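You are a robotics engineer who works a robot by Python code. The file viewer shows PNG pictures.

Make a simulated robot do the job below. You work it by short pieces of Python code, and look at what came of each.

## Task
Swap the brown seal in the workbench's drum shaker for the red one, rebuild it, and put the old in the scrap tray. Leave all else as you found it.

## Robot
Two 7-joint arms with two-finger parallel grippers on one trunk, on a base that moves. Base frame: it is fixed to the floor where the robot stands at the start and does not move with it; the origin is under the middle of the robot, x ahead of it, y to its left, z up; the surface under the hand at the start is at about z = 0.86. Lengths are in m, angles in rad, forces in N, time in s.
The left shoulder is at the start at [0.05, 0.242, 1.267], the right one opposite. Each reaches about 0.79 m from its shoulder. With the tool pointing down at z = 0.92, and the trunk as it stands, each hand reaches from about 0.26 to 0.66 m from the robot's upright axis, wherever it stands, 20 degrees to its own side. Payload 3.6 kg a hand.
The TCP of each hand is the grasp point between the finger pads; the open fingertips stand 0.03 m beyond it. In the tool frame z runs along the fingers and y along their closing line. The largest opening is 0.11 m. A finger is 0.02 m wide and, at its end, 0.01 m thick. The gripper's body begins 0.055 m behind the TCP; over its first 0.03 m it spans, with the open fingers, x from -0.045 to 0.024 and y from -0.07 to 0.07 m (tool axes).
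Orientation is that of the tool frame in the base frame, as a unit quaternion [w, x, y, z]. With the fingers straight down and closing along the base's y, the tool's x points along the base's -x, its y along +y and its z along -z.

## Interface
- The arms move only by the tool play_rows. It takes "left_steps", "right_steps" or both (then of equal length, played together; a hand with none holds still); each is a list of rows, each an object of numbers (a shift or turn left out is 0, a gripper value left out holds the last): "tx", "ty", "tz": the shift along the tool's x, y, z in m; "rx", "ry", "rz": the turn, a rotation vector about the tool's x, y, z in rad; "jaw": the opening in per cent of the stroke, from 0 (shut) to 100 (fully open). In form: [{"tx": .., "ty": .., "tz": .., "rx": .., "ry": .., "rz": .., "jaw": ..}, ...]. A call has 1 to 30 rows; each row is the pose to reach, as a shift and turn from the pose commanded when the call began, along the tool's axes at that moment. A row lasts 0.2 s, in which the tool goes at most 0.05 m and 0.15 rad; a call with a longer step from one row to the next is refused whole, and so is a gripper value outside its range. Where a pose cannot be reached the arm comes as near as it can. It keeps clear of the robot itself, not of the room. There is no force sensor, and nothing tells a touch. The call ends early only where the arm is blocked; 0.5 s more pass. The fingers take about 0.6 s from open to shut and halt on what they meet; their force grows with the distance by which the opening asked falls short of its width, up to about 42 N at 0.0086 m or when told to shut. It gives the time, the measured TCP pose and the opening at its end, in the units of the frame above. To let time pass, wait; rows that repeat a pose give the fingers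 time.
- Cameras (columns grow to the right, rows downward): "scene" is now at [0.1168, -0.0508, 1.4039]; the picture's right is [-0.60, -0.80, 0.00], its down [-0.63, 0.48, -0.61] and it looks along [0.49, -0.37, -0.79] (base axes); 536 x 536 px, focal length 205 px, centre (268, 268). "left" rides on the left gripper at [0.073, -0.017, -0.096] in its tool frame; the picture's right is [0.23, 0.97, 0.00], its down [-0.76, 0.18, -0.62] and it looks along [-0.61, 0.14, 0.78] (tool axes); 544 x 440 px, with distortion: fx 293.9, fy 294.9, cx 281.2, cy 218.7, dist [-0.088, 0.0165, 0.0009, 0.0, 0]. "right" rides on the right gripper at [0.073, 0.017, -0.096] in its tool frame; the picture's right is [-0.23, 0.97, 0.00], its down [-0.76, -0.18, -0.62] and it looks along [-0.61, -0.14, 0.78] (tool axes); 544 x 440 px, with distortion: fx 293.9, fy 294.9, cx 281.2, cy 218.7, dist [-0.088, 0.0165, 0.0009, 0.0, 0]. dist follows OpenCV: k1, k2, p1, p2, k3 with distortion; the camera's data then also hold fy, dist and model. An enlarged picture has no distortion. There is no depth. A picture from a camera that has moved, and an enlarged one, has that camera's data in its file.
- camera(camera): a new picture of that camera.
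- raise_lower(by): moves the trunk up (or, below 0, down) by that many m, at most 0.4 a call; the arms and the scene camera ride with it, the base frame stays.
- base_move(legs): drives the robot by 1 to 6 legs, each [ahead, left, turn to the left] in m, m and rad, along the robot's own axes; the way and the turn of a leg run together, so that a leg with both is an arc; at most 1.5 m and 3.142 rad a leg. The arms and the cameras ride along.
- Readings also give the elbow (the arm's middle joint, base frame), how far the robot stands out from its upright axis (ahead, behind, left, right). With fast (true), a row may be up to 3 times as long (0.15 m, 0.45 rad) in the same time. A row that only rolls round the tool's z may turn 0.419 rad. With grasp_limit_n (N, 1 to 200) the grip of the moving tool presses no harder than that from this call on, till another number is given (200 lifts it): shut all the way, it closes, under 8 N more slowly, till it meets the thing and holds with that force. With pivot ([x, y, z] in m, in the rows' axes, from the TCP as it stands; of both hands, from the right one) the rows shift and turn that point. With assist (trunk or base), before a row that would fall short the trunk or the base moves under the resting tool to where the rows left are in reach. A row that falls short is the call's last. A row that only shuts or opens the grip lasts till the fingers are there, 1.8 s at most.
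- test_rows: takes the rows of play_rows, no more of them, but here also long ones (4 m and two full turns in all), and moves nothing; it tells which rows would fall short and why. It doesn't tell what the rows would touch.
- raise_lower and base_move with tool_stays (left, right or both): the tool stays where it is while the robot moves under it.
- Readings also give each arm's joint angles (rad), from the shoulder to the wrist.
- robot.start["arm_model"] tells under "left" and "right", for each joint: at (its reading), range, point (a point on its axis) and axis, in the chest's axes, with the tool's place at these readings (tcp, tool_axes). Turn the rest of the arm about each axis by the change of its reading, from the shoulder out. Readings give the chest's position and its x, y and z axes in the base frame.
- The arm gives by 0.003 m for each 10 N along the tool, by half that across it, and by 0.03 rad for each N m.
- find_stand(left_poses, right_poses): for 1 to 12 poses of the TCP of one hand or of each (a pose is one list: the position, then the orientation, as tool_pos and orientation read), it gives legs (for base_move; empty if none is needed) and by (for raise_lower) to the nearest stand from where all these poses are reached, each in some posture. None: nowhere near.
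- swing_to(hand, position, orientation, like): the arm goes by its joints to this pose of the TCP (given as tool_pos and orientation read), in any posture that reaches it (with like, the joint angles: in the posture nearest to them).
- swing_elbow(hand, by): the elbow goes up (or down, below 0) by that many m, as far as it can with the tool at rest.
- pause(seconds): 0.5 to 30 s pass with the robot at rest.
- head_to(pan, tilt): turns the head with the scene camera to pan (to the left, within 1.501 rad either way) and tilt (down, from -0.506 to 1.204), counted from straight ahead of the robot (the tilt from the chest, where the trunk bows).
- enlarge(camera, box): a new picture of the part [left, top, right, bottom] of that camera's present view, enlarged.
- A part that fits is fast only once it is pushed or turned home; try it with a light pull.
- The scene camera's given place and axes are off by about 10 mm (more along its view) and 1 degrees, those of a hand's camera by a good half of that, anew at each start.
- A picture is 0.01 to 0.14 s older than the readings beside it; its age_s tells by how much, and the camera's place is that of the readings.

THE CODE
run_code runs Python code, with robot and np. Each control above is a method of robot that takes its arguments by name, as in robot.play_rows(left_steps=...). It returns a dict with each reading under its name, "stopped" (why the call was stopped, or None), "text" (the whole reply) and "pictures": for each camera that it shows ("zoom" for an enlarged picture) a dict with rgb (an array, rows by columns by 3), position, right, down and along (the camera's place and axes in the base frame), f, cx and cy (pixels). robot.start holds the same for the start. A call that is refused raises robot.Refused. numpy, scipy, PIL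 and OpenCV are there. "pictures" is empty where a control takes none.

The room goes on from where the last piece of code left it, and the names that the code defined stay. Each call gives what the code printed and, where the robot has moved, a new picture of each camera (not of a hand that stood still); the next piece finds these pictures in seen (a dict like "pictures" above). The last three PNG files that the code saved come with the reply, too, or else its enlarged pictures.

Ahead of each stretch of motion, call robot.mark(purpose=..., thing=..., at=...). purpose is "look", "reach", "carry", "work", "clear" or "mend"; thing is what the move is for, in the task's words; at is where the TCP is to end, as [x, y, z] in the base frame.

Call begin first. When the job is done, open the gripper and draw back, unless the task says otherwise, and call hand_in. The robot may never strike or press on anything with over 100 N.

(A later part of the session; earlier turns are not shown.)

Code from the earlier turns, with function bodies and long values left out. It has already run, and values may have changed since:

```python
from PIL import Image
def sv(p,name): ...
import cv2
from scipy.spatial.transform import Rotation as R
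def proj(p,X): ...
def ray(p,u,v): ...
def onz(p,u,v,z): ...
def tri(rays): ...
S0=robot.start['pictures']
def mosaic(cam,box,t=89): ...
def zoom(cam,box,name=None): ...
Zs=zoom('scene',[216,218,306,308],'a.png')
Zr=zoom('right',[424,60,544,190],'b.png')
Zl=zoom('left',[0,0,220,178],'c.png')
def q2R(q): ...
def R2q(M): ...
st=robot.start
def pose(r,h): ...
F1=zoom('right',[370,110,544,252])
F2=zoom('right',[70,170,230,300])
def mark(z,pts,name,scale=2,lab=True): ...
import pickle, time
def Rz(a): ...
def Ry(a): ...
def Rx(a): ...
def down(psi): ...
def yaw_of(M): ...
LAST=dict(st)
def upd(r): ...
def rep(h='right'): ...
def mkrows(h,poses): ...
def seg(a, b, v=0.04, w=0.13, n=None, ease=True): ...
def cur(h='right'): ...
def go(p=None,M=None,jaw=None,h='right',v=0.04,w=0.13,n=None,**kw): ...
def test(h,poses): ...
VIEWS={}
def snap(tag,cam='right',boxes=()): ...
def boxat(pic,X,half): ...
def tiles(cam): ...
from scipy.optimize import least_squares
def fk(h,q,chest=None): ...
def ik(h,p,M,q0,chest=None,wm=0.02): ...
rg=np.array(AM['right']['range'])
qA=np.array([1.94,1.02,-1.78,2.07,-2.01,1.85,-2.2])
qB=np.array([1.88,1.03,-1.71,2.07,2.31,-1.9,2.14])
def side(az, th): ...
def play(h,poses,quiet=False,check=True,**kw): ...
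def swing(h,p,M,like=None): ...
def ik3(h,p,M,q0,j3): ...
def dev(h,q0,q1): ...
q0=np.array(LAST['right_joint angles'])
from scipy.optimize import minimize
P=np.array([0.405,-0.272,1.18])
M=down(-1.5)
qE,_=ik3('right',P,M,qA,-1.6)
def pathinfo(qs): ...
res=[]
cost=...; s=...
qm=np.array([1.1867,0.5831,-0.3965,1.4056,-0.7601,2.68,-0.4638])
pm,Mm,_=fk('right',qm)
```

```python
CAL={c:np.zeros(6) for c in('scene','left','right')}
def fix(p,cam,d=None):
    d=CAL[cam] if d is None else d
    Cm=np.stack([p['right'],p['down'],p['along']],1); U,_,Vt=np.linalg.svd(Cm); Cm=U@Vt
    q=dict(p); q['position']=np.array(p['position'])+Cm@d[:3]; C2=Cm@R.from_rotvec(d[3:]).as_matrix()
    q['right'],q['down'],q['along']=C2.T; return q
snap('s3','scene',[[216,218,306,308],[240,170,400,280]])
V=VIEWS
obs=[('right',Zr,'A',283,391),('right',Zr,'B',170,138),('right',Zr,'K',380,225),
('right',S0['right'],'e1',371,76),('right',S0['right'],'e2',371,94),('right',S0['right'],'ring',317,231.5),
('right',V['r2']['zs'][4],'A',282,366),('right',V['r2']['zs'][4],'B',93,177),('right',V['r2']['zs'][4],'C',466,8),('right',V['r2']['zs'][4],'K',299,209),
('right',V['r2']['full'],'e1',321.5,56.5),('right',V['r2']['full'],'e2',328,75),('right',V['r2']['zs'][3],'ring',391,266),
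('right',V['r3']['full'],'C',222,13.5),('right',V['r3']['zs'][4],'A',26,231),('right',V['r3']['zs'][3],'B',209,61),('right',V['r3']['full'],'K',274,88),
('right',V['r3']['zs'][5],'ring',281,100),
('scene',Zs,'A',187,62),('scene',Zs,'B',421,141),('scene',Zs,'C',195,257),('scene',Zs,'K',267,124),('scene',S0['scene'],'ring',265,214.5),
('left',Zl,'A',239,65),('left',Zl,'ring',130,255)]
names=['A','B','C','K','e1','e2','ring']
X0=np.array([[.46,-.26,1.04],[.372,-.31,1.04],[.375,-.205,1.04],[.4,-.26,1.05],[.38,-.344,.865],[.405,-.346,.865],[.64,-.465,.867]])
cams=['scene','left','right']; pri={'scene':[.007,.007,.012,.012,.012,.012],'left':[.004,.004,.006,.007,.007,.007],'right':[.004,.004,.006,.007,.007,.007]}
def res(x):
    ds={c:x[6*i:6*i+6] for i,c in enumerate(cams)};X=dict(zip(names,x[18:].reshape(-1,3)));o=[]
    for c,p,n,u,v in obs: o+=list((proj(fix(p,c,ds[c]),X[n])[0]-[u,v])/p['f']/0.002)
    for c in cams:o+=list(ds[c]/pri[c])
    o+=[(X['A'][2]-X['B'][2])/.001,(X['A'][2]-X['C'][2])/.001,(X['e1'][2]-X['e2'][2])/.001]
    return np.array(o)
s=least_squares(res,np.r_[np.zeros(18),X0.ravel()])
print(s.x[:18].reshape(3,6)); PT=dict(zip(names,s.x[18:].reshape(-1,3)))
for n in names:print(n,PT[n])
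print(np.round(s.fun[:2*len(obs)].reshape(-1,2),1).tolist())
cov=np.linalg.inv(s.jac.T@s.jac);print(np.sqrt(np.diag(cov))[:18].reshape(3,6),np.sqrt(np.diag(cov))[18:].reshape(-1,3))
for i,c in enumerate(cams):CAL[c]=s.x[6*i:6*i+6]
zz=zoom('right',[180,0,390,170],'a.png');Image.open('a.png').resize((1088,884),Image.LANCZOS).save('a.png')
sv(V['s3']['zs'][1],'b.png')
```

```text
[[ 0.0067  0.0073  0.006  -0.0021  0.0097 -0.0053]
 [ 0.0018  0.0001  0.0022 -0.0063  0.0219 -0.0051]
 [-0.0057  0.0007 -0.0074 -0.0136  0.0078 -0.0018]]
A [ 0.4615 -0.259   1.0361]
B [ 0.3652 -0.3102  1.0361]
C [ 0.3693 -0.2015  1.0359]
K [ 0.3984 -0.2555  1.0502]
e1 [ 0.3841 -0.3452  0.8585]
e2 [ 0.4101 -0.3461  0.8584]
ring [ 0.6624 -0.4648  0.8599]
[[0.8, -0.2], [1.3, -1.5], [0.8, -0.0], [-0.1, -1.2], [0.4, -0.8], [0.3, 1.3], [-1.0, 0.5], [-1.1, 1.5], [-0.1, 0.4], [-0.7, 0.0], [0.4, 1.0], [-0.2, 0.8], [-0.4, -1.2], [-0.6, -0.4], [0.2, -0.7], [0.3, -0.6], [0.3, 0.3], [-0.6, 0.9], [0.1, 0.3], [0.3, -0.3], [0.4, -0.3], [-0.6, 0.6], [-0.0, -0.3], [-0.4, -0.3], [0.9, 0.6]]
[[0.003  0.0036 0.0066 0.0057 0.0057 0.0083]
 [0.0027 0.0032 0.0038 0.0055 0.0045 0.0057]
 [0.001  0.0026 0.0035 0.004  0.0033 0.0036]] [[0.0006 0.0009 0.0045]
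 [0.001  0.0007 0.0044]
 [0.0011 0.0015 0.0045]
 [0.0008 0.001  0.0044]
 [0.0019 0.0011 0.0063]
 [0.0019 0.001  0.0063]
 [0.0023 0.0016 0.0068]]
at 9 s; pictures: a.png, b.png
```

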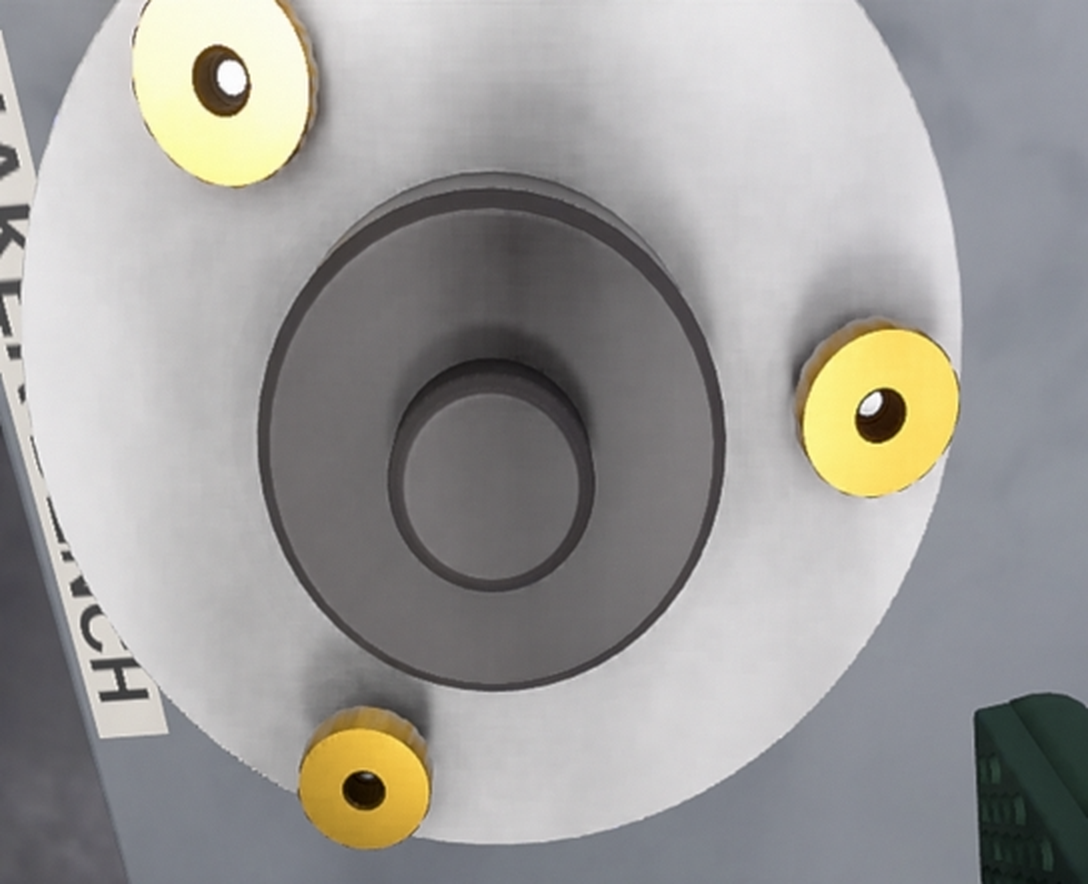

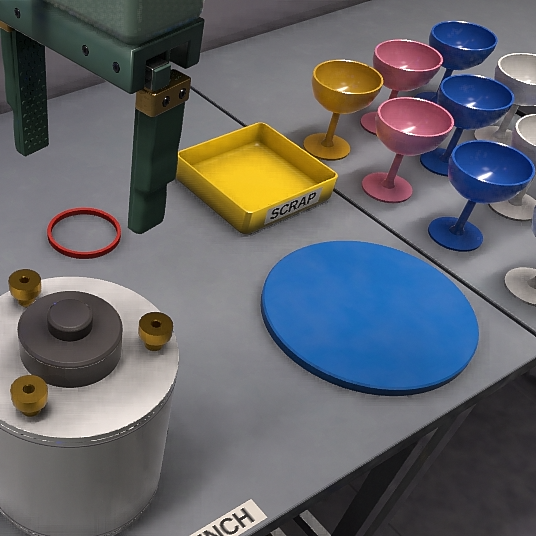

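```python
from scipy.ndimage import map_coordinates, gaussian_filter1d
def sample(p,X):
    uv=proj(p,X.reshape(-1,3)); im=np.asarray(p['rgb']).astype(np.float32);H,W=im.shape[:2]
    ok=(uv[:,0]>1)&(uv[:,0]<W-2)&(uv[:,1]>1)&(uv[:,1]<H-2)
    c=np.stack([map_coordinates(im[...,k],[uv[:,1],uv[:,0]],order=1,mode='nearest') for k in range(3)],-1)
    return c.reshape(X.shape[:-1]+(3,)),ok.reshape(X.shape[:-1])
def circ(c,r,n=72,a0=0,a1=2*np.pi):
    a=np.linspace(a0,a1,n,endpoint=False);return np.array(c)+r*np.stack([np.cos(a),np.sin(a),0*a],1)
def fitcircle(p,c,r,dr=0.002,sign=0,tol=0.00025,arc=None,fixr=False,ch=None,it=2,ming=0.0):
    c=np.array(c,float);rs=np.random.default_rng(1)
    for k in range(it):
        a=np.linspace(*(arc or (0,2*np.pi)),120,endpoint=False);rr=r+np.linspace(-dr,dr,61)
        X=c+rr[None,:,None]*np.stack([np.cos(a),np.sin(a),0*a],1)[:,None,:]
        col,ok=sample(p,X)
        if ch is not None: col=(col@np.array(ch,float))[...,None]
        g=gaussian_filter1d(col,max(1.0,0.00012/(2*dr/60)),axis=1,order=1,mode='nearest')
        g=np.linalg.norm(g,axis=2) if sign==0 else sign*g.mean(2)
        P=[]
        for i in range(len(a)):
            if not ok[i].all():continue
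            j=np.argmax(g[i])
            if j<2 or j>58 or g[i,j]<=ming:continue
            d=0.5*(g[i,j-1]-g[i,j+1])/(g[i,j-1]-2*g[i,j]+g[i,j+1]-1e-9)
            P.append(c[:2]+(rr[j]+d*(rr[1]-rr[0]))*np.array([np.cos(a[i]),np.sin(a[i])]))
        P=np.array(P)
        if len(P)<12:return None
        best=None
        for t in range(300):
            Q=P[rs.choice(len(P),3,replace=False)]
            try:s_=np.linalg.solve(np.c_[2*Q,np.ones(3)],(Q**2).sum(1))
            except:continue
            r_=np.sqrt(max(s_[2]+s_[0]**2+s_[1]**2,0))
            if abs(r_-r)>(dr if not fixr else 0.0006) or np.linalg.norm(s_[:2]-c[:2])>2*dr:continue
            inl=np.abs(np.linalg.norm(P-s_[:2],axis=1)-r_)<tol
            if best is None or inl.sum()>best[0].sum():best=(inl,s_[:2],r_)
        if best is None:return None
        Q=P[best[0]]
        if fixr: s_=least_squares(lambda x:np.linalg.norm(Q-x,axis=1)-r,best[1]);c[:2]=s_.x
        else: s_=least_squares(lambda x:np.linalg.norm(Q-x[:2],axis=1)-x[2],np.r_[best[1],best[2]]);c[:2]=s_.x[:2];r=s_.x[2]
        dr=max(dr*0.5,0.0008)
    return c,r,len(Q)
def overlay(p,curves,name=None,scale=2,crop=None):
    im=cv2.resize(np.asarray(p['rgb']).astype(np.uint8),None,fx=scale,fy=scale,interpolation=cv2.INTER_CUBIC)
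    cols=[(255,0,255),(0,255,0),(0,255,255),(255,0,0),(0,0,255),(255,128,0)]
    for i,cv_ in enumerate(curves):
        for u,v in proj(p,np.array(cv_)):
            if abs(u)<5000 and abs(v)<5000: cv2.circle(im,(int(round((u+.5)*scale-.5)),int(round((v+.5)*scale-.5))),1,cols[i%6],-1)
    if name: Image.fromarray(im).save(name)
    return im
def best_pic(Vv,X,extra=()):
    b=None
    for z in list(Vv['zs'])+list(extra):
        zf=fix(z,Vv['cam']);uv=proj(zf,np.atleast_2d(X));H,W=z['rgb'].shape[:2]
        m=min(uv[:,0].min(),uv[:,1].min(),W-uv[:,0].max(),H-uv[:,1].max())
        sc=min(m,3)*1000+z['f']/100
        if b is None or sc>b[0]:b=(sc,z)
    return b[1]
V['r3']['zs'].append(zz); V['r0']['zs'].append(Zr); V['l0']['zs'].append(Zl)
OB=[]
for tag in('r0','r1','r2','r3','s0','s3','l0'):
    Vv=V[tag];cam=Vv['cam']
    for n,r0,kw in(('A',.0115,dict(ch=[1,0,-1],sign=-1)),('B',.0115,dict(ch=[1,0,-1],sign=-1)),('C',.0115,dict(ch=[1,0,-1],sign=-1)),('A',.0036,dict(sign=1)),('B',.0036,dict(sign=1)),('C',.0036,dict(sign=1)),('e1',.005,dict(sign=1)),('e2',.005,dict(sign=1))):
        z=best_pic(Vv,circ(PT[n],r0,8));f=fitcircle(fix(z,cam),PT[n],r0,dr=0.002 if r0>0.004 else 0.0015,**kw)
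        if f: print(tag,n,r0,np.round((f[0]-PT[n])[:2]*1000,2),round(f[1]*1000,2),f[2])
```

```text
r0 A 0.0115 [-0.08 -0.85] 12.38 70
r0 B 0.0115 [ 0.18 -0.71] 12.66 80
r0 A 0.0036 [ 0.25 -0.41] 4.09 98
r0 B 0.0036 [ 0.29 -0.84] 3.53 99
r0 e1 0.005 [0.91 0.33] 5.64 106
r0 e2 0.005 [1.31 0.26] 5.63 118
r1 A 0.0115 [-0.54 -0.55] 12.31 70
r1 B 0.0115 [-0.23 -0.13] 12.63 75
r1 C 0.0115 [-1.06 -1.48] 13.24 51
r1 A 0.0036 [-0.36 -0.19] 4.08 120
r1 B 0.0036 [-0.32  0.15] 3.64 87
r1 C 0.0036 [-0.02 -0.47] 4.11 77
r1 e1 0.005 [-0.19 -0.25] 5.64 120
r1 e2 0.005 [ 0.18 -0.38] 5.62 120
r2 A 0.0115 [-0.72  0.07] 12.61 73
r2 B 0.0115 [-0.38  0.34] 12.64 78
r2 C 0.0115 [-1.84 -0.51] 13.77 43
r2 A 0.0036 [-0.24  0.42] 4.1 120
r2 B 0.0036 [-0.14  0.59] 4.12 86
r2 C 0.0036 [-0.02 -0.  ] 3.82 63
r2 e1 0.005 [-0.34  0.49] 5.64 120
r2 e2 0.005 [0.06 0.41] 5.61 120
r3 A 0.0115 [-0.52 -0.13] 12.48 102
r3 B 0.0115 [-0.41 -0.06] 12.37 118
r3 C 0.0115 [-0.02  0.47] 12.73 82
r3 A 0.0036 [-0.4  -0.23] 4.1 120
r3 B 0.0036 [-0.45 -0.13] 4.1 120
r3 C 0.0036 [-0.32  0.24] 4.08 120
r3 e1 0.005 [0.51 0.79] 6.03 67
r3 e2 0.005 [ 2.31 -0.08] 4.44 50
s0 A 0.0115 [0.23 0.4 ] 12.23 70
s0 B 0.0115 [-1.05  1.93] 12.82 61
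s0 C 0.0115 [0.01 0.97] 12.48 69
s0 A 0.0036 [0.62 0.12] 4.08 91
s0 B 0.0036 [-0.22  1.16] 3.24 86
s0 C 0.0036 [0.58 0.77] 4.1 109
s0 e1 0.005 [1.29 0.65] 5.94 54
s0 e2 0.005 [-1.94 -0.88] 4.76 44
s3 A 0.0115 [-0.31  0.55] 12.54 70
s3 B 0.0115 [-0.65  1.46] 12.68 75
s3 C 0.0115 [0.32 0.72] 12.3 93
s3 A 0.0036 [-0.46  0.68] 3.36 85
s3 B 0.0036 [-0.4   1.29] 3.43 103
s3 C 0.0036 [0.39 0.69] 4.14 120
s3 e1 0.005 [ 0.23 -0.76] 5.56 54
s3 e2 0.005 [-1.23  0.22] 5.29 49
l0 A 0.0115 [-0.02  0.26] 12.25 115
l0 A 0.0036 [0.01 0.16] 4.1 119
at 9 s; pictures: none, as the robot has not moved
```

```python
OB=[]  # (tag,cam,pic,name,uv,sigma_rad)
def addcirc(tag,n,r0,minn=70,dr=0.0012,**kw):
    Vv=V[tag];cam=Vv['cam'];z=best_pic(Vv,circ(PT[n],r0,8));zf=fix(z,cam)
    f=fitcircle(zf,PT[n],r0,dr=dr,fixr=True,**kw)
    if f and f[2]>=minn:
        OB.append((tag,cam,z,n,proj(zf,f[0])[0],0.0005 if f[2]>100 else 0.001));return True
for tag in('r0','r1','r2','r3','s0','l0'):
    for n in 'ABC': addcirc(tag,n,.0041,sign=1)
for tag in('r0','r1','r2'):
    for n in('e1','e2'): addcirc(tag,n,.00563,sign=1,dr=0.002)
OB+= [('r0','right',Zr,'K',np.array([380,225]),.002),('r2','right',V['r2']['zs'][4],'K',np.array([299,209]),.002),('r3','right',zz,'K',np.array([491/2-.25,486/2-.25]),.001),('s0','scene',Zs,'K',np.array([267,124]),.002)]
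# red ring, top outer edge
for tag in('r0','r1','r2','r3','s3','l0'):
    Vv=V[tag];cam=Vv['cam'];z=best_pic(Vv,circ(PT['ring'],.045,8));zf=fix(z,cam)
    f=fitcircle(zf,PT['ring'],.04,dr=0.012,sign=1,ch=[1,-.5,-.5],tol=0.0006);print(tag,f)
    f=fitcircle(zf,PT['ring'],.04,dr=0.012,sign=-1,ch=[1,-.5,-.5],tol=0.0006);print(tag,f)
print([(o[0],o[3]) for o in OB])
Zring=zoom('scene',[240,190,290,240],'a.png')
Zf=zoom('scene',[225,130,315,220],'b.png');Image.open('b.png').resize((1072,1072),Image.LANCZOS).save('b.png')
sv(V['r2']['zs'][3],'c.png');Image.open('c.png').crop((300,190,480,340)).resize((900,750),Image.LANCZOS).save('c.png')
```

```text
r0 (array([ 0.6678, -0.4667,  0.8599]), np.float64(0.040837002551770016), 115)
r0 (array([ 0.6682, -0.4667,  0.8599]), np.float64(0.04537199633698251), 117)
r1 (array([ 0.6666, -0.4674,  0.8599]), np.float64(0.04078041510832021), 119)
r1 (array([ 0.6669, -0.4675,  0.8599]), np.float64(0.04533629440939629), 120)
r2 (array([ 0.6669, -0.4668,  0.8599]), np.float64(0.040868359832677593), 119)
r2 (array([ 0.6672, -0.4668,  0.8599]), np.float64(0.045409534084834245), 119)
r3 (array([ 0.665 , -0.4701,  0.8599]), np.float64(0.041168073785852785), 86)
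r3 (array([ 0.6653, -0.4702,  0.8599]), np.float64(0.045538509256329705), 87)
s3 (array([ 0.6657, -0.4671,  0.8599]), np.float64(0.04047153987224526), 114)
s3 (array([ 0.666 , -0.4674,  0.8599]), np.float64(0.04535052634605995), 107)
l0 (array([ 0.6652, -0.467 ,  0.8599]), np.float64(0.04070025359849388), 120)
l0 (array([ 0.6653, -0.4671,  0.8599]), np.float64(0.04507409759494351), 120)
[('r0', 'A'), ('r0', 'B'), ('r1', 'A'), ('r1', 'B'), ('r1', 'C'), ('r2', 'A'), ('r2', 'B'), ('r3', 'A'), ('r3', 'B'), ('r3', 'C'), ('s0', 'A'), ('s0', 'B'), ('s0', 'C'), ('l0', 'A'), ('r0', 'e1'), ('r0', 'e2'), ('r1', 'e1'), ('r1', 'e2'), ('r2', 'e1'), ('r2', 'e2'), ('r0', 'K'), ('r2', 'K'), ('r3', 'K'), ('s0', 'K')]
at 9 s; pictures: a.png, b.png, c.png
```

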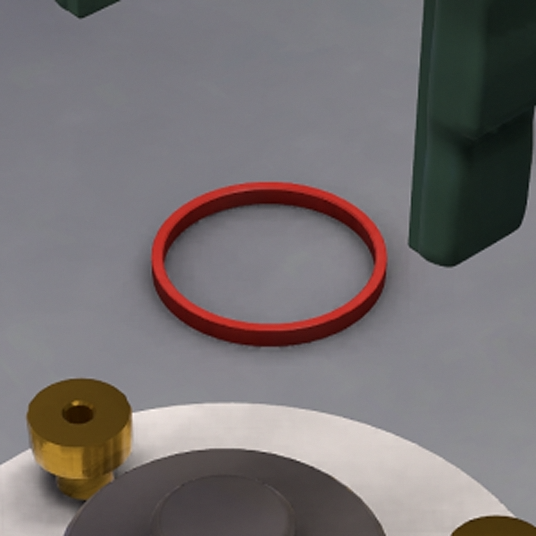

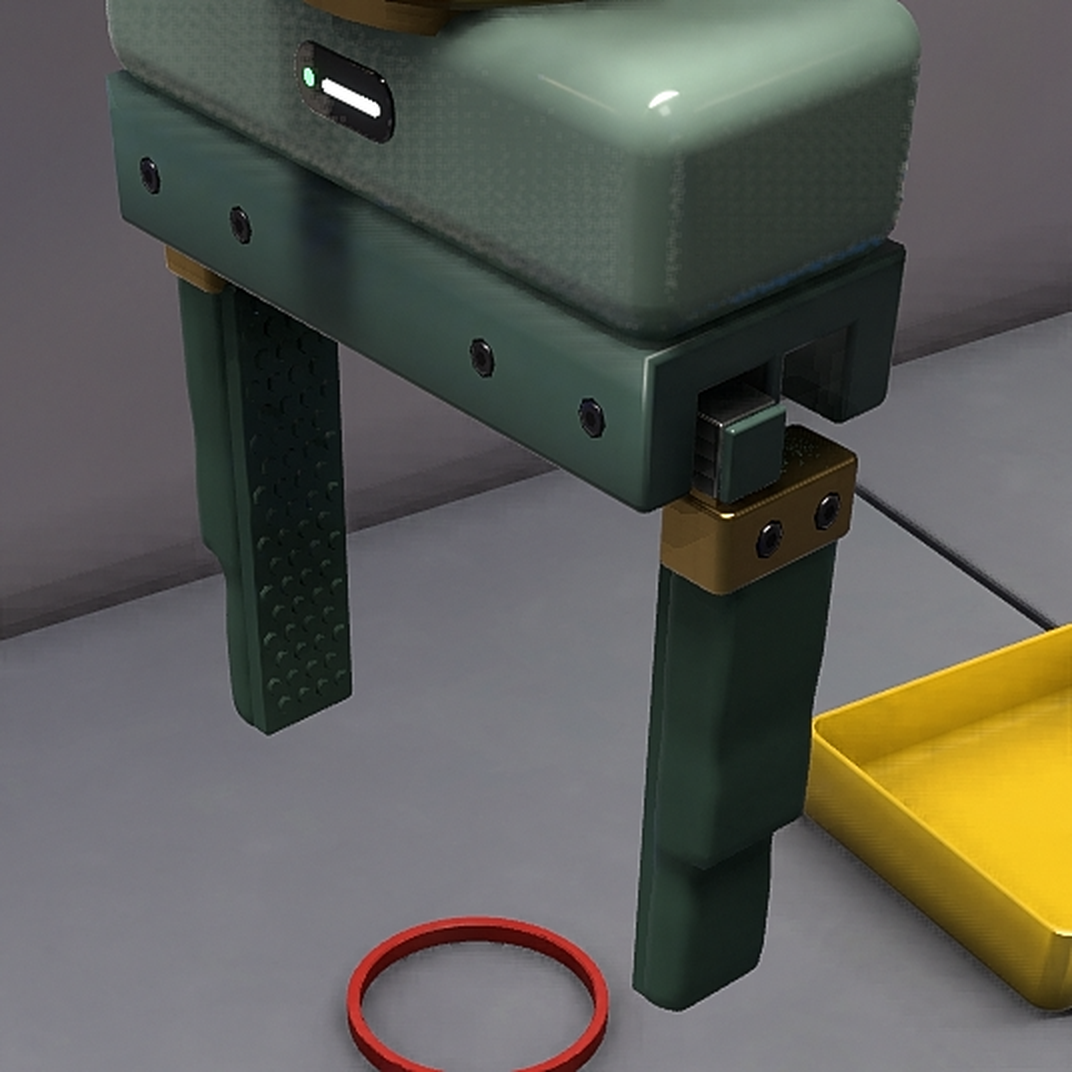

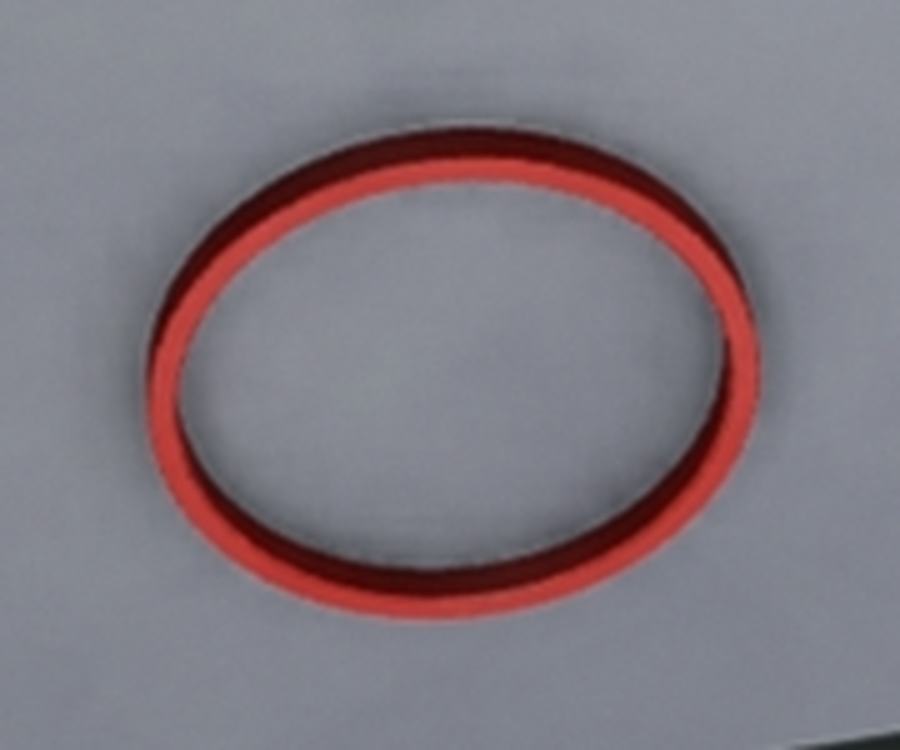

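```python
for tag in('r0','r1','r2','r3','s3','l0'):
    Vv=V[tag];cam=Vv['cam'];z=best_pic(Vv,circ([.666,-.467,.86],.045,8));zf=fix(z,cam)
    f=fitcircle(zf,[.666,-.467,.86],.0453,dr=0.004,sign=-1,ch=[1,-.5,-.5],tol=0.0006)
    OB.append((tag,cam,z,'ring',proj(zf,f[0])[0],0.001))
PT['ring']=np.array([.666,-.467,.86])
OB.append(('s3','scene',V['s3']['zs'][0],'A',None,0)); OB.pop()
Fs=zoom('right',[70,280,190,345]); 
# tool-fixed observations: (cam,pic,viewtag of the right hand's reading,fn(params)->tool point,uv,sigma)
def tip(sx,sy,g): return lambda t:np.array([sx*t[0],sy*(g/2+t[1]),0.03+t[2]])
def scr(sy,k): return lambda t:np.array([t[3],sy*t[5+k],t[4]])
h2=lambda u,v:np.array([u/2-.25,v/2-.25])
TOB=[('r0','right',F1,'r0',tip(1,1,.1101),h2(137,177),.002),('r0','right',F1,'r0',tip(-1,1,.1101),h2(137,374),.002),
('r0','right',F2,'r0',tip(1,-1,.1101),h2(753,76),.002),('r0','right',F2,'r0',tip(-1,-1,.1101),h2(848,259),.002),
('s3','scene',Zf,'r3',tip(1,1,.0911),h2(268,736),.001),('s3','scene',Zf,'r3',tip(-1,1,.0911),h2(353,697),.001),('s3','scene',Zf,'r3',tip(1,-1,.0911),h2(633,989),.001),
('s3','scene',Zf,'r3',scr(1,0),h2(150,174),.001),('s3','scene',Zf,'r3',scr(1,1),h2(240,225),.001),('s3','scene',Zf,'r3',scr(-1,1),h2(482,357),.001),('s3','scene',Zf,'r3',scr(-1,0),h2(591,417),.001),
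('r3','right',V['r3']['zs'][5],'r3',scr(1,1),np.array([94,389.5]),.002),('r3','right',V['r3']['zs'][5],'r3',scr(1,0),np.array([357,349]),.002),
('r3','right',V['r3']['full'],'r3',scr(-1,1),np.array([165,310.3]),.003),('r3','right',V['r3']['full'],'r3',scr(-1,0),np.array([93.7,320]),.003)]
for n in 'ABC': addcirc('s3',n,.0041,sign=1)
TP=np.array([.01,0,0,.022,-.065,.057,.033])
def BA(extra=None,verbose=True):
    global TP
    names=sorted({o[3] for o in OB});tags=sorted({o[0] for o in OB}|{o[0] for o in TOB}|{o[3] for o in TOB})
    nn=len(names)
    def unpack(x):
        return {c:x[6*i:6*i+6] for i,c in enumerate(cams)},x[18:25],dict(zip(names,x[25:25+3*nn].reshape(-1,3))),dict(zip(tags,x[25+3*nn:].reshape(-1,6)))
    def piv(tag):
        c=V[tag]['cam'];rd=V[tag]['read']
        return np.array(rd[c+'_tool_pos']) if c!='scene' else np.array(V[tag]['full']['position'])
    def unnoise(X,tag,N): # world point -> as seen in the view's nominal frame
        c=piv(tag);return X-N[tag][:3]-np.cross(N[tag][3:],X-c)
    def res(x):
        ds,t,X,N=unpack(x);o=[]
        for tag,c,p,n,uv,sg in OB: o+=list((proj(fix(p,c,ds[c]),unnoise(X[n],tag,N))[0]-uv)/p['f']/sg)
        for tag,c,p,tg,fn,uv,sg in TOB:
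            pp,MM=pose(V[tg]['read'],'right');v=MM@fn(t);W=pp+v
            if tag!=tg: W=unnoise(W+N[tg][:3]+np.cross(N[tg][3:],v),tag,N)
            o+=list((proj(fix(p,c,ds[c]),W)[0]-uv)/p['f']/sg)
        for c in cams:o+=list(ds[c]/pri[c])
        o+=[(t[0]-.01)/.001,t[1]/.0005,t[2]/.0005]
        o+=[(X['A'][2]-X['B'][2])/.0005,(X['A'][2]-X['C'][2])/.0005,(X['e1'][2]-X['e2'][2])/.0003]
        for tg in tags:o+=list(N[tg]/np.array([.0003]*3+[.0012]*3))
        if extra:o+=list(extra(X))
        return np.array(o)
    x0=np.r_[np.concatenate([CAL[c] for c in cams]),TP,np.concatenate([PT[n] for n in names]),np.zeros(6*len(tags))]
    s=least_squares(res,x0,x_scale=0.001,loss='soft_l1',f_scale=2,max_nfev=15)
    ds,t,X,N=unpack(s.x);sd=np.sqrt(np.diag(np.linalg.inv(s.jac.T@s.jac)));ds2,t2,X2,_=unpack(sd)
    for c in cams:CAL[c]=ds[c].copy();print(c,ds[c],'sd',ds2[c])
    TP=t.copy();print('tool',t)
    for n in names:PT[n]=X[n].copy();print(n,X[n],'sd',X2[n])
    if verbose:
        print([(o[0],o[3],*np.round(r,1).tolist()) for o,r in zip(OB,s.fun[:2*len(OB)].reshape(-1,2))])
        print(np.round(s.fun[2*len(OB):2*len(OB)+2*len(TOB)],1).tolist())
        for tg in tags:print(tg,np.round(N[tg]*1000,2))
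t0=time.time();BA();print(time.time()-t0)
```

```text
scene [ 0.0022  0.005   0.0085 -0.0027  0.0119 -0.003 ] sd [0.0017 0.0017 0.0029 0.0034 0.0032 0.003 ]
left [ 0.0018  0.0019  0.0056 -0.0055  0.0187 -0.0027] sd [0.0022 0.0033 0.0035 0.0058 0.0041 0.0056]
right [-0.0019  0.0022 -0.0074 -0.0076  0.0056  0.0065] sd [0.0002 0.0006 0.0011 0.0028 0.002  0.0016]
tool [ 0.0094 -0.0001  0.0001  0.0211 -0.0637  0.0463  0.0253]
A [ 0.4632 -0.2569  1.0382] sd [0.0008 0.001  0.0011]
B [ 0.3674 -0.3068  1.038 ] sd [0.0005 0.0007 0.0011]
C [ 0.3723 -0.1989  1.0381] sd [0.0006 0.0013 0.001 ]
K [ 0.4008 -0.2535  1.0532] sd [0.0006 0.001  0.001 ]
e1 [ 0.3845 -0.3412  0.8637] sd [0.0009 0.0008 0.0025]
e2 [ 0.4106 -0.3424  0.8637] sd [0.001  0.0008 0.0025]
ring [ 0.664  -0.4645  0.8637] sd [0.0022 0.0011 0.0032]
[('r0', 'A', 0.2, 0.1), ('r0', 'B', 2.3, -0.6), ('r1', 'A', -0.2, 0.4), ('r1', 'B', -0.7, 1.6), ('r1', 'C', -0.0, -0.9), ('r2', 'A', -0.2, -0.1), ('r2', 'B', -0.2, 0.4), ('r3', 'A', -0.3, -0.6), ('r3', 'B', -0.2, -0.2), ('r3', 'C', 0.4, -0.1), ('s0', 'A', 0.3, 0.0), ('s0', 'B', 0.6, 0.6), ('s0', 'C', -0.1, -0.1), ('l0', 'A', -0.0, 0.1), ('r0', 'e1', -0.3, -0.0), ('r0', 'e2', -0.3, -0.1), ('r1', 'e1', 0.3, -0.2), ('r1', 'e2', 0.4, -0.2), ('r2', 'e1', 0.1, 0.1), ('r2', 'e2', 0.0, 0.1), ('r0', 'K', -0.7, 1.8), ('r2', 'K', -0.3, 0.3), ('r3', 'K', -1.2, -0.4), ('s0', 'K', -0.7, -0.5), ('r0', 'ring', -0.3, 0.5), ('r1', 'ring', -0.1, 0.6), ('r2', 'ring', -0.0, 0.1), ('r3', 'ring', -0.1, -1.6), ('s3', 'ring', 1.1, 0.0), ('l0', 'ring', -0.0, -0.5), ('s3', 'A', 0.8, -0.3), ('s3', 'B', 0.6, 0.3), ('s3', 'C', 0.3, -0.3)]
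[3.7, 1.0, 2.8, 0.8, 2.0, 0.1, 2.3, -0.3, -1.8, 0.9, -2.3, 0.9, -6.0, -0.3, 0.9, -0.3, 1.0, -0.7, 0.1, -0.1, 0.3, 0.3, -0.2, -0.2, -0.4, 0.3, -0.5, -0.1, -1.7, -0.6]
l0 [ 0.04  0.01 -0.02  0.07  0.06 -0.22]
r0 [ 0.    0.13  0.26 -0.08 -0.3  -0.57]
r1 [ 0.21 -0.36  0.08 -0.1  -0.76 -0.07]
r2 [ 0.26 -0.54 -0.07 -1.55 -0.81 -0.57]
r3 [-1.46  2.03 -0.42  3.09  1.38  1.06]
s0 [-0.03 -0.03 -0.   -0.09  0.19 -0.4 ]
s3 [ 0.06  0.03 -0.01  0.11  0.02 -0.14]
13.204506158828735
at 9 s; pictures: 080_zoom.png
```

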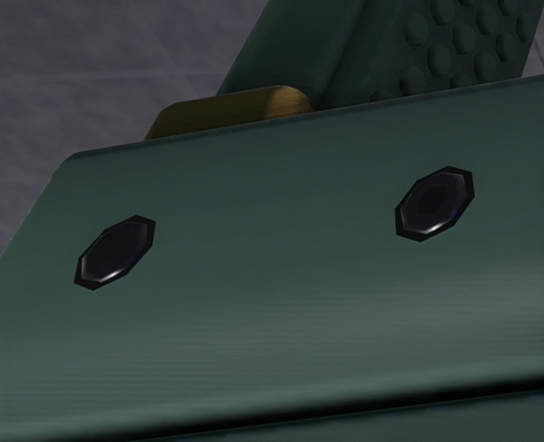

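```python
def tricirc(pics,c,r,**kw):
    rays=[];out=[]
    for p in pics:
        f=fitcircle(p,c,r,**kw)
        if f is None: print('no fit');continue
        rays.append(ray(p,*proj(p,f[0])[0]));out.append((p,f))
    X,e=tri(rays)
    rs=[f[1]*(p['position'][2]-X[2])/(p['position'][2]-c[2]) for p,f in out]
    print(X,'r',np.round(np.array(rs)*1000,2),'n',[f[2] for p,f in out],'e',np.round(np.array(e)*1000,1));return X,np.mean(rs)
Zs3=fix(V['s3']['zs'][0],'scene');Zh=fix(zz,'right');Z2=fix(V['r2']['zs'][4],'right')
c0=np.array([0.401,-0.2545,0])
im1=overlay(Zs3,[circ(c0+[0,0,1.0532],.0135),circ(c0+[0,0,1.040],.035),circ(c0+[0,0,1.016],.079),circ(c0+[0,0,.86],.079),circ(c0+[0,0,1.016],.036)],'a.png')
im2=overlay(Zh,[circ(c0+[0,0,1.0532],.0135),circ(c0+[0,0,1.040],.035),circ(c0+[0,0,1.016],.079)],'b.png')
tricirc([Zs3,Zh,Z2],c0+[0,0,1.016],.079,dr=0.006);
tricirc([Zs3,Zh,Z2],c0+[0,0,1.04],.035,dr=0.003);
```

```text
[ 0.4014 -0.2547  1.0162] r [80.29 80.34 80.41] n [96, 69, 53] e [1.  2.5 1.8]
[ 0.4014 -0.2547  1.0396] r [37.64 37.67 37.61] n [73, 120, 69] e [0.9 2.3 1.6]
at 9 s; pictures: a.png, b.png
```

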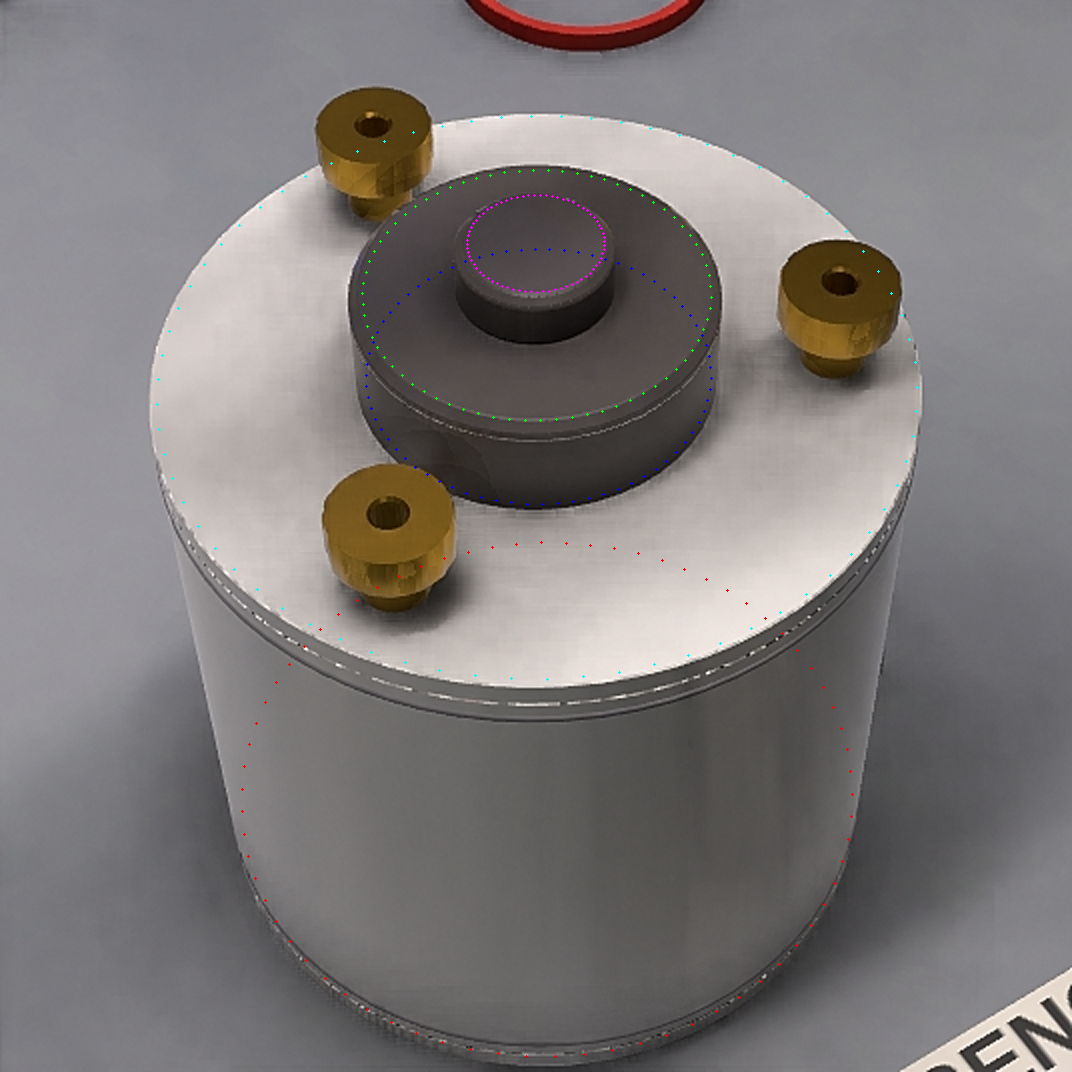

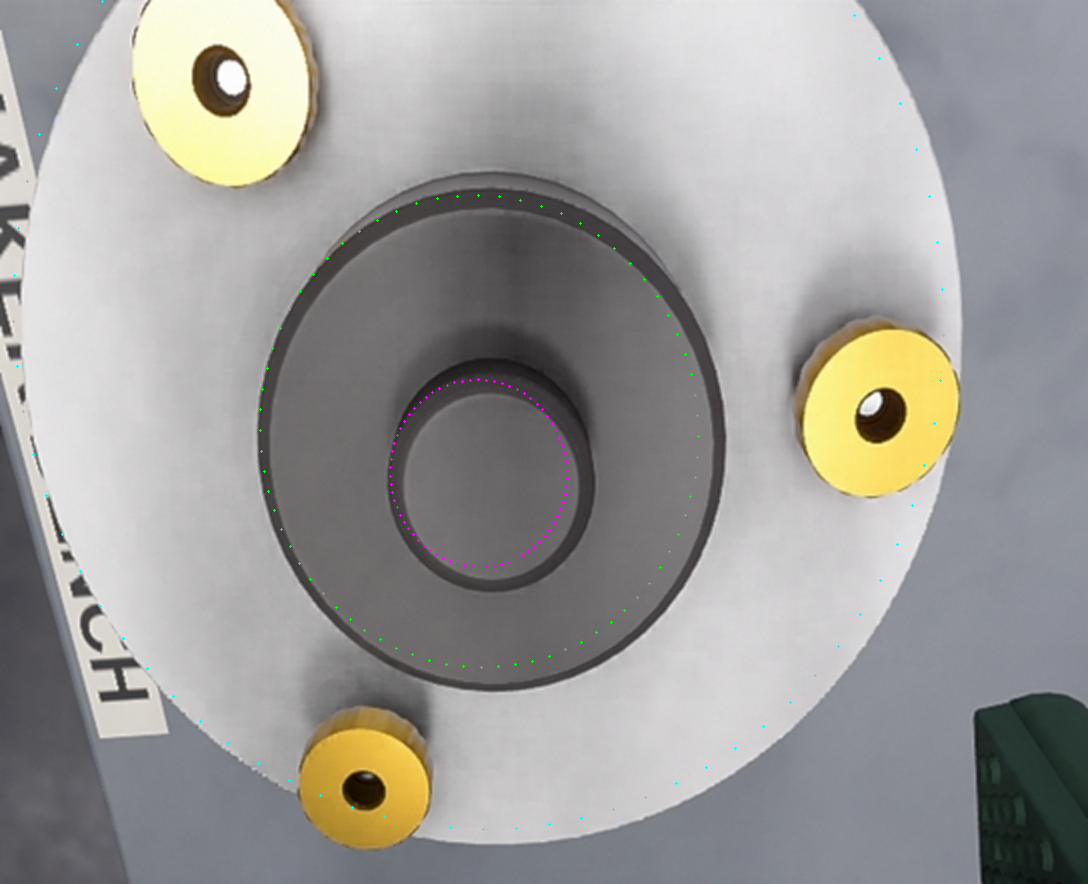

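```python
robot.mark(purpose='reach',thing='cap of the drum shaker',at=[0.403,-0.2565,1.074])
go([0.403,-0.2565,1.094],down(-2.7),42,w=0.15)
Vv=snap('r4','right',tiles('right')+[[170,60,380,230]])
sv(Vv['zs'][-1],'a.png')
zf=fix(Vv['zs'][-1],'right')
print(fitcircle(zf,[.403,-.2565,1.0532],.0135,dr=0.002))
for n in 'ABC':
    z=fix(best_pic(Vv,circ(PT[n],.005,8)),'right');print(n,fitcircle(z,PT[n]+[.002,-.002,0],.0041,dr=0.003,sign=1))
```

```text
t=12.0 right p=[ 0.4034 -0.257   1.0942] yaw=-2.704 dp(mm)=[ 0.4 -0.5  0.2] drot=[-0.0015 -0.0024 -0.004 ] gap=0.0457 j=[1.621, 1.025, -1.47, 2.087, -2.224, 2.016, -0.045] stop=None
(array([ 0.4016, -0.2573,  1.0532]), np.float64(0.013564863909492113), 103)
A (array([ 0.4639, -0.2603,  1.0382]), np.float64(0.004065085337885025), 120)
B (array([ 0.368 , -0.3078,  1.038 ]), np.float64(0.0020617346453764987), 49)
C (array([ 0.373 , -0.202 ,  1.0381]), np.float64(0.004074930437191803), 120)
at 12 s; pictures: scene, right, a.png
```

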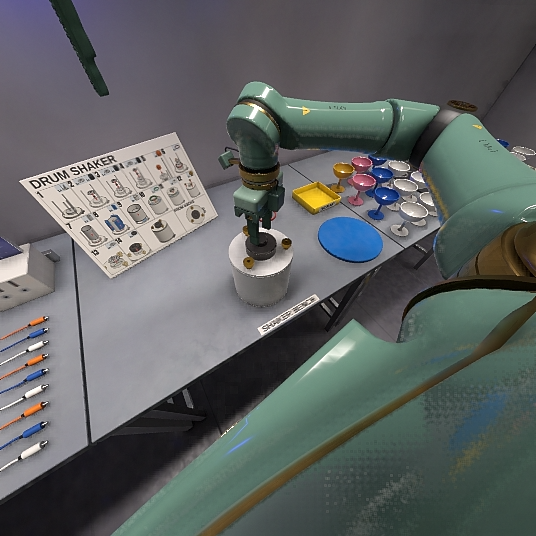

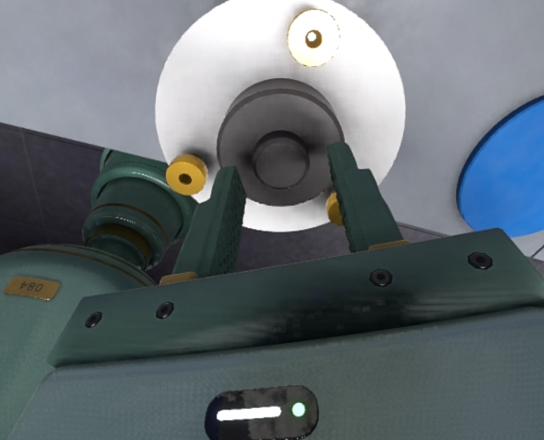

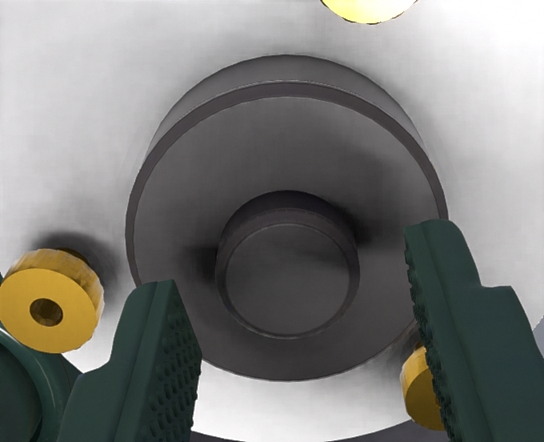

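```python
PT['A']=np.array([0.4639,-0.2603,1.0382]);PT['C']=np.array([0.373,-0.202,1.0381]);PT['K']=np.array([.4016,-.2573,1.0532])
for n in 'AC': print(addcirc('r4',n,.0041,sign=1))
print(addcirc('r4','K',.0136,dr=0.001))
OB[:]=[o for o in OB if not(o[0]=='r3' and o[3]=='K')]
print(addcirc('r3','K',.0136,dr=0.002,sign=-1))
Z4=V['r4']['zs'][-1]
Zf4=zoom('right',[200,125,370,262],'a.png');Image.open('a.png').resize((1088,884),Image.LANCZOS).save('a.png')
pp,MM=pose(LAST,'right');g=0.0457
overlay(fix(Zf4,'right'),[[pp+MM@np.array([x,y,z]) for x in(-.0094,.0094) for y in(-g/2,g/2) for z in(.03,.02,.01,0)]],'a.png')
Zs4=zoom('scene',[220,180,310,270]);overlay(fix(Zs4,'scene'),[[pp+MM@np.array([x,y,z]) for x in(-.0094,.0094) for y in(-g/2,g/2) for z in(.03,.02,.01,0)]],'b.png');
```

```text
True
True
True
True
at 12 s; pictures: a.png, b.png
```

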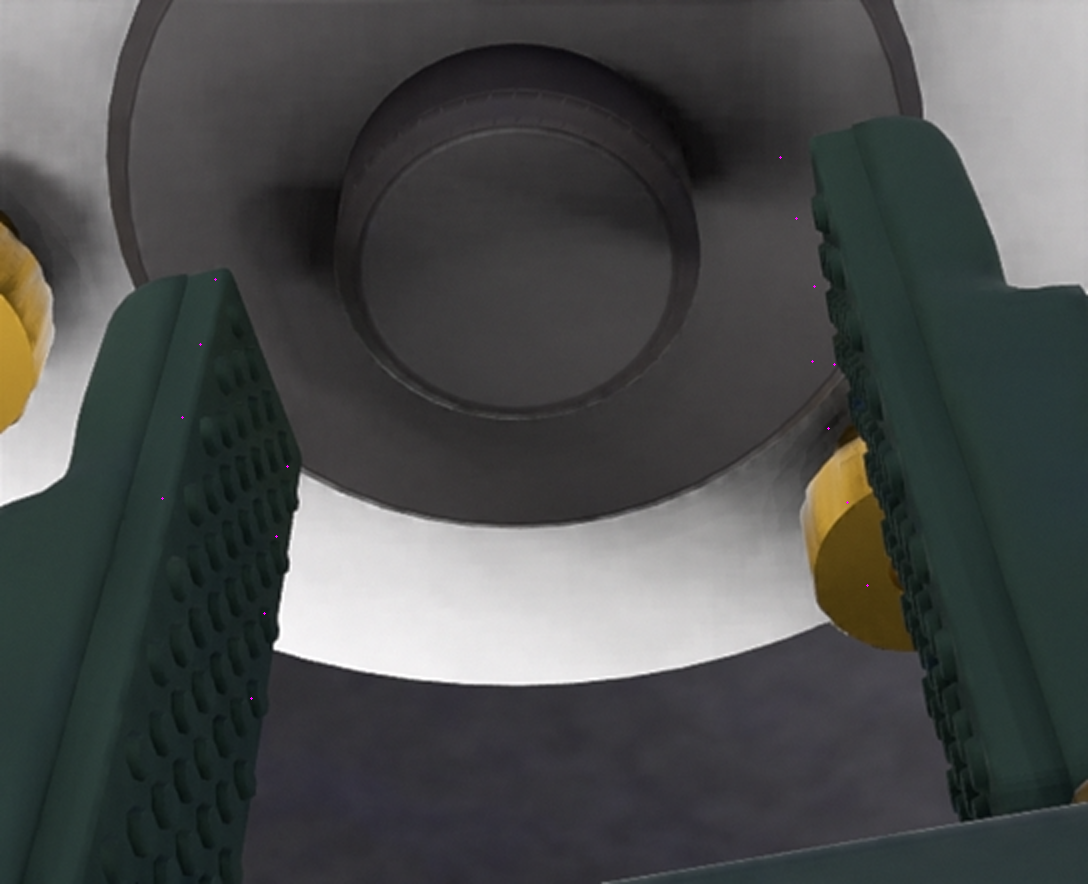

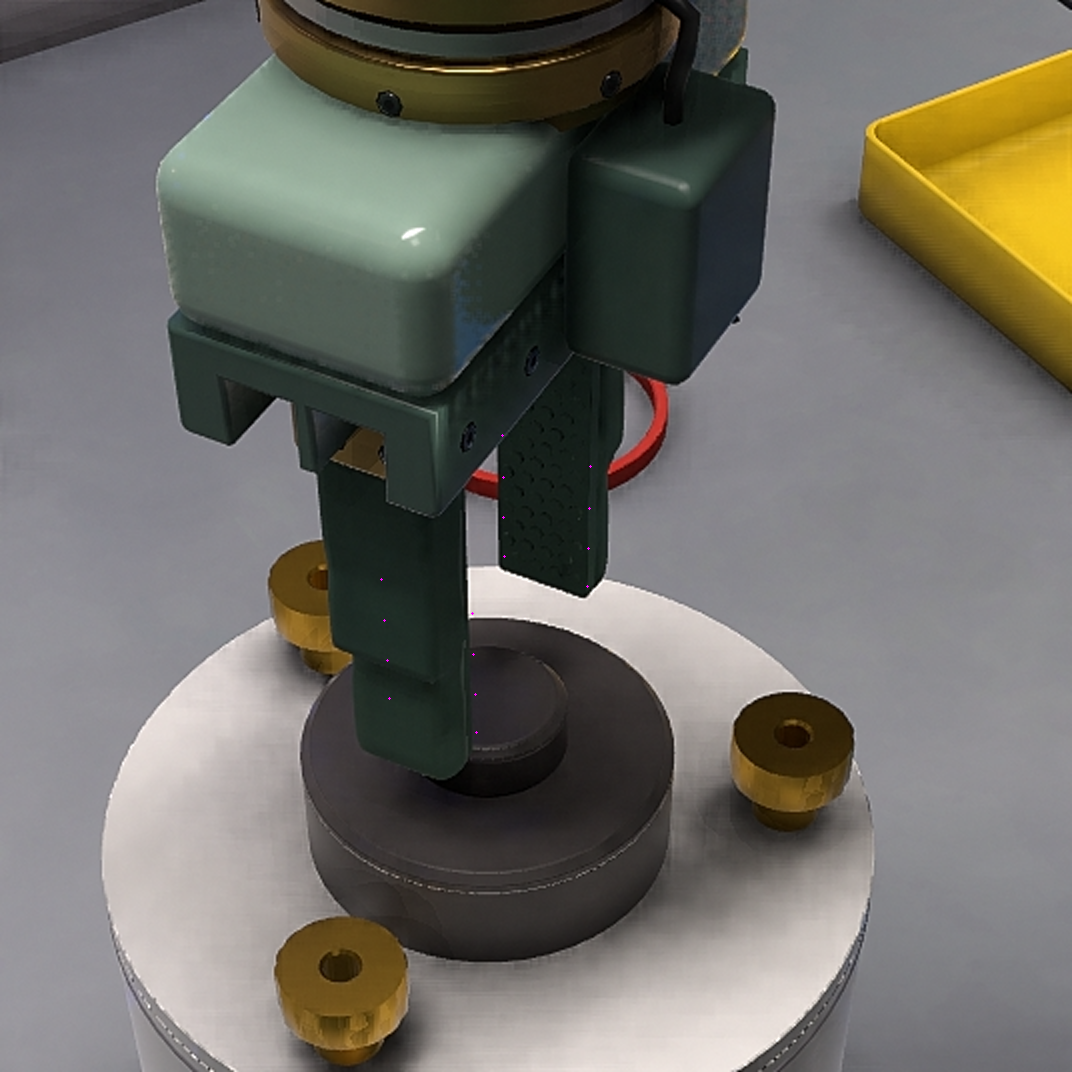

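```python
def totool(p,cam,rd,u,v,z=0.03,h='right'):
    o,d=ray(fix(p,cam),u,v);pp,MM=pose(rd,h);o=MM.T@(o-pp);d=MM.T@d;return (o+d*(z-o[2])/d[2])*1000
for nm,p,tag,uvs in(('110+',F1,'r0',[h2(137,177),h2(137,374)]),('110-',F2,'r0',[h2(753,76),h2(848,259)]),('46+',Zf4,'r4',[h2(812,138)]),('46-',Zf4,'r4',[h2(229,268),h2(301,459)]),
   ('91+',V['r3']['zs'][5],'r3',[(75,33),(79,123)]),('91-',V['r3']['zs'][3],'r3',[(65,124),(102,202)]),('91+',V['r2']['zs'][5],'r2',[(75,33),(79,123)]),('46+',Z4,'r4',[(404,227)]),('46-',Z4,'r4',[(173,280),(202,357)])):
    print(nm,[np.round(totool(p,'right',V[tag]['read'],*uv),1) for uv in uvs])
for nm,tag,uvs in(('110','r0',[(393,132),(178,179)]),('91','r3',[(374,136),(194,176)]),('46','r4',[(328,146),(235,166)])):
    print(nm,[np.round(totool(V[tag]['full'],'right',V[tag]['read'],*uv),1) for uv in uvs])
```

```text
110+ [array([10., 54., 30.]), array([-8.9, 54.1, 30. ])]
110- [array([  9.7, -55.5,  30. ]), array([ -9.3, -55.7,  30. ])]
46+ [array([10.4, 25.5, 30. ])]
46- [array([ 10.1, -21.5,  30. ]), array([ -9. , -21.4,  30. ])]
91+ [array([ 7.8, 46.8, 30. ]), array([-12.5,  47. ,  30. ])]
91- [array([  7.3, -45.7,  30. ]), array([-12.1, -45.9,  30. ])]
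91+ [array([12.6, 46.6, 30. ]), array([-7.4, 46.8, 30. ])]
46+ [array([10.4, 25.4, 30. ])]
46- [array([  9.8, -21.6,  30. ]), array([ -9.7, -21.6,  30. ])]
110 [array([ 9.8, 54. , 30. ]), array([  9.5, -55.8,  30. ])]
91 [array([ 7.2, 47.2, 30. ]), array([  6.7, -46.5,  30. ])]
46 [array([ 9.8, 25.7, 30. ]), array([  9.8, -21.7,  30. ])]
at 12 s; pictures: none, as the robot has not moved
```

```python
def camT(p):
    Cm=np.stack([p['right'],p['down'],p['along']],1);U,_,Vt=np.linalg.svd(Cm);return np.array(p['position']),U@Vt
MNT={}
for h in('left','right'):
    c,Cm=camT(S0[h]);pp,MM=pose(st,h);MNT[h]=(MM.T@(c-pp),MM.T@Cm);print(h,MNT[h])
def toolpose(p,h='right'):
    c,Cm=camT(p);MM=Cm@MNT[h][1].T;return c-MM@MNT[h][0],MM
for tag in('r0','r1','r2','r3','r4'):
    pp,MM=toolpose(V[tag]['full']);p2,M2=pose(V[tag]['read'],'right')
    print(tag,pp,(pp-p2)*1000,R.from_matrix(MM@M2.T).as_rotvec(),[np.round((toolpose(z)[0]-pp)*1000,1).tolist() for z in V[tag]['zs']])
print((toolpose(Zf4)[0]-toolpose(V['r4']['full'])[0])*1000, (toolpose(zz)[0]-toolpose(V['r3']['full'])[0])*1000)
```

```text
left (array([ 0.0735, -0.0175, -0.0961]), array([[ 0.2272, -0.7623, -0.6061],
       [ 0.9739,  0.1787,  0.1403],
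       [ 0.0013, -0.6221,  0.7829]]))
right (array([ 0.0715,  0.015 , -0.094 ]), array([[-0.2272, -0.761 , -0.6077],
       [ 0.9739, -0.1771, -0.1423],
       [ 0.0006, -0.6241,  0.7813]]))
r0 [ 0.3341 -0.46    1.2012] [0. 0. 0.] [0. 0. 0.] [[0.0, 0.0, 0.0], [0.0, 0.0, 0.0], [0.0, 0.0, 0.0], [0.0, 0.0, 0.0], [0.0, 0.0, 0.0], [0.0, 0.0, 0.0], [0.0, 0.0, 0.0]]
r1 [ 0.3629 -0.392   1.1963] [-0.1212  2.0606  1.2431] [-0.0017  0.0029  0.0023] [[0.0, 0.0, 0.0], [0.0, 0.0, 0.0], [0.0, 0.0, 0.0], [0.0, 0.0, 0.0], [0.0, 0.0, 0.0], [0.0, 0.0, 0.0]]
r2 [ 0.3624 -0.3913  1.1958] [-1.9701  2.3268  0.4522] [0.003  0.0014 0.0012] [[0.0, 0.0, 0.0], [0.0, 0.0, 0.0], [0.0, 0.0, 0.0], [0.0, 0.0, 0.0], [0.0, 0.0, 0.0], [0.0, 0.0, 0.0]]
r3 [ 0.4068 -0.2712  1.1824] [ 1.6507 -1.0882  2.635 ] [ 0.0002 -0.     -0.0007] [[0.0, 0.0, 0.0], [0.0, 0.0, 0.0], [0.0, 0.0, 0.0], [0.0, 0.0, 0.0], [0.0, 0.0, 0.0], [0.0, 0.0, 0.0], [0.0, 0.0, 0.0]]
r4 [ 0.4054 -0.2593  1.0952] [ 1.9611 -2.299   0.9726] [-0.0002  0.0016  0.0004] [[0.0, 0.0, 0.0], [0.0, 0.0, 0.0], [0.0, 0.0, 0.0], [0.0, 0.0, 0.0], [0.0, 0.0, 0.0], [0.0, 0.0, 0.0], [0.0, 0.0, 0.0]]
[0. 0. 0.] [0. 0. 0.]
at 12 s; pictures: none, as the robot has not moved
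```

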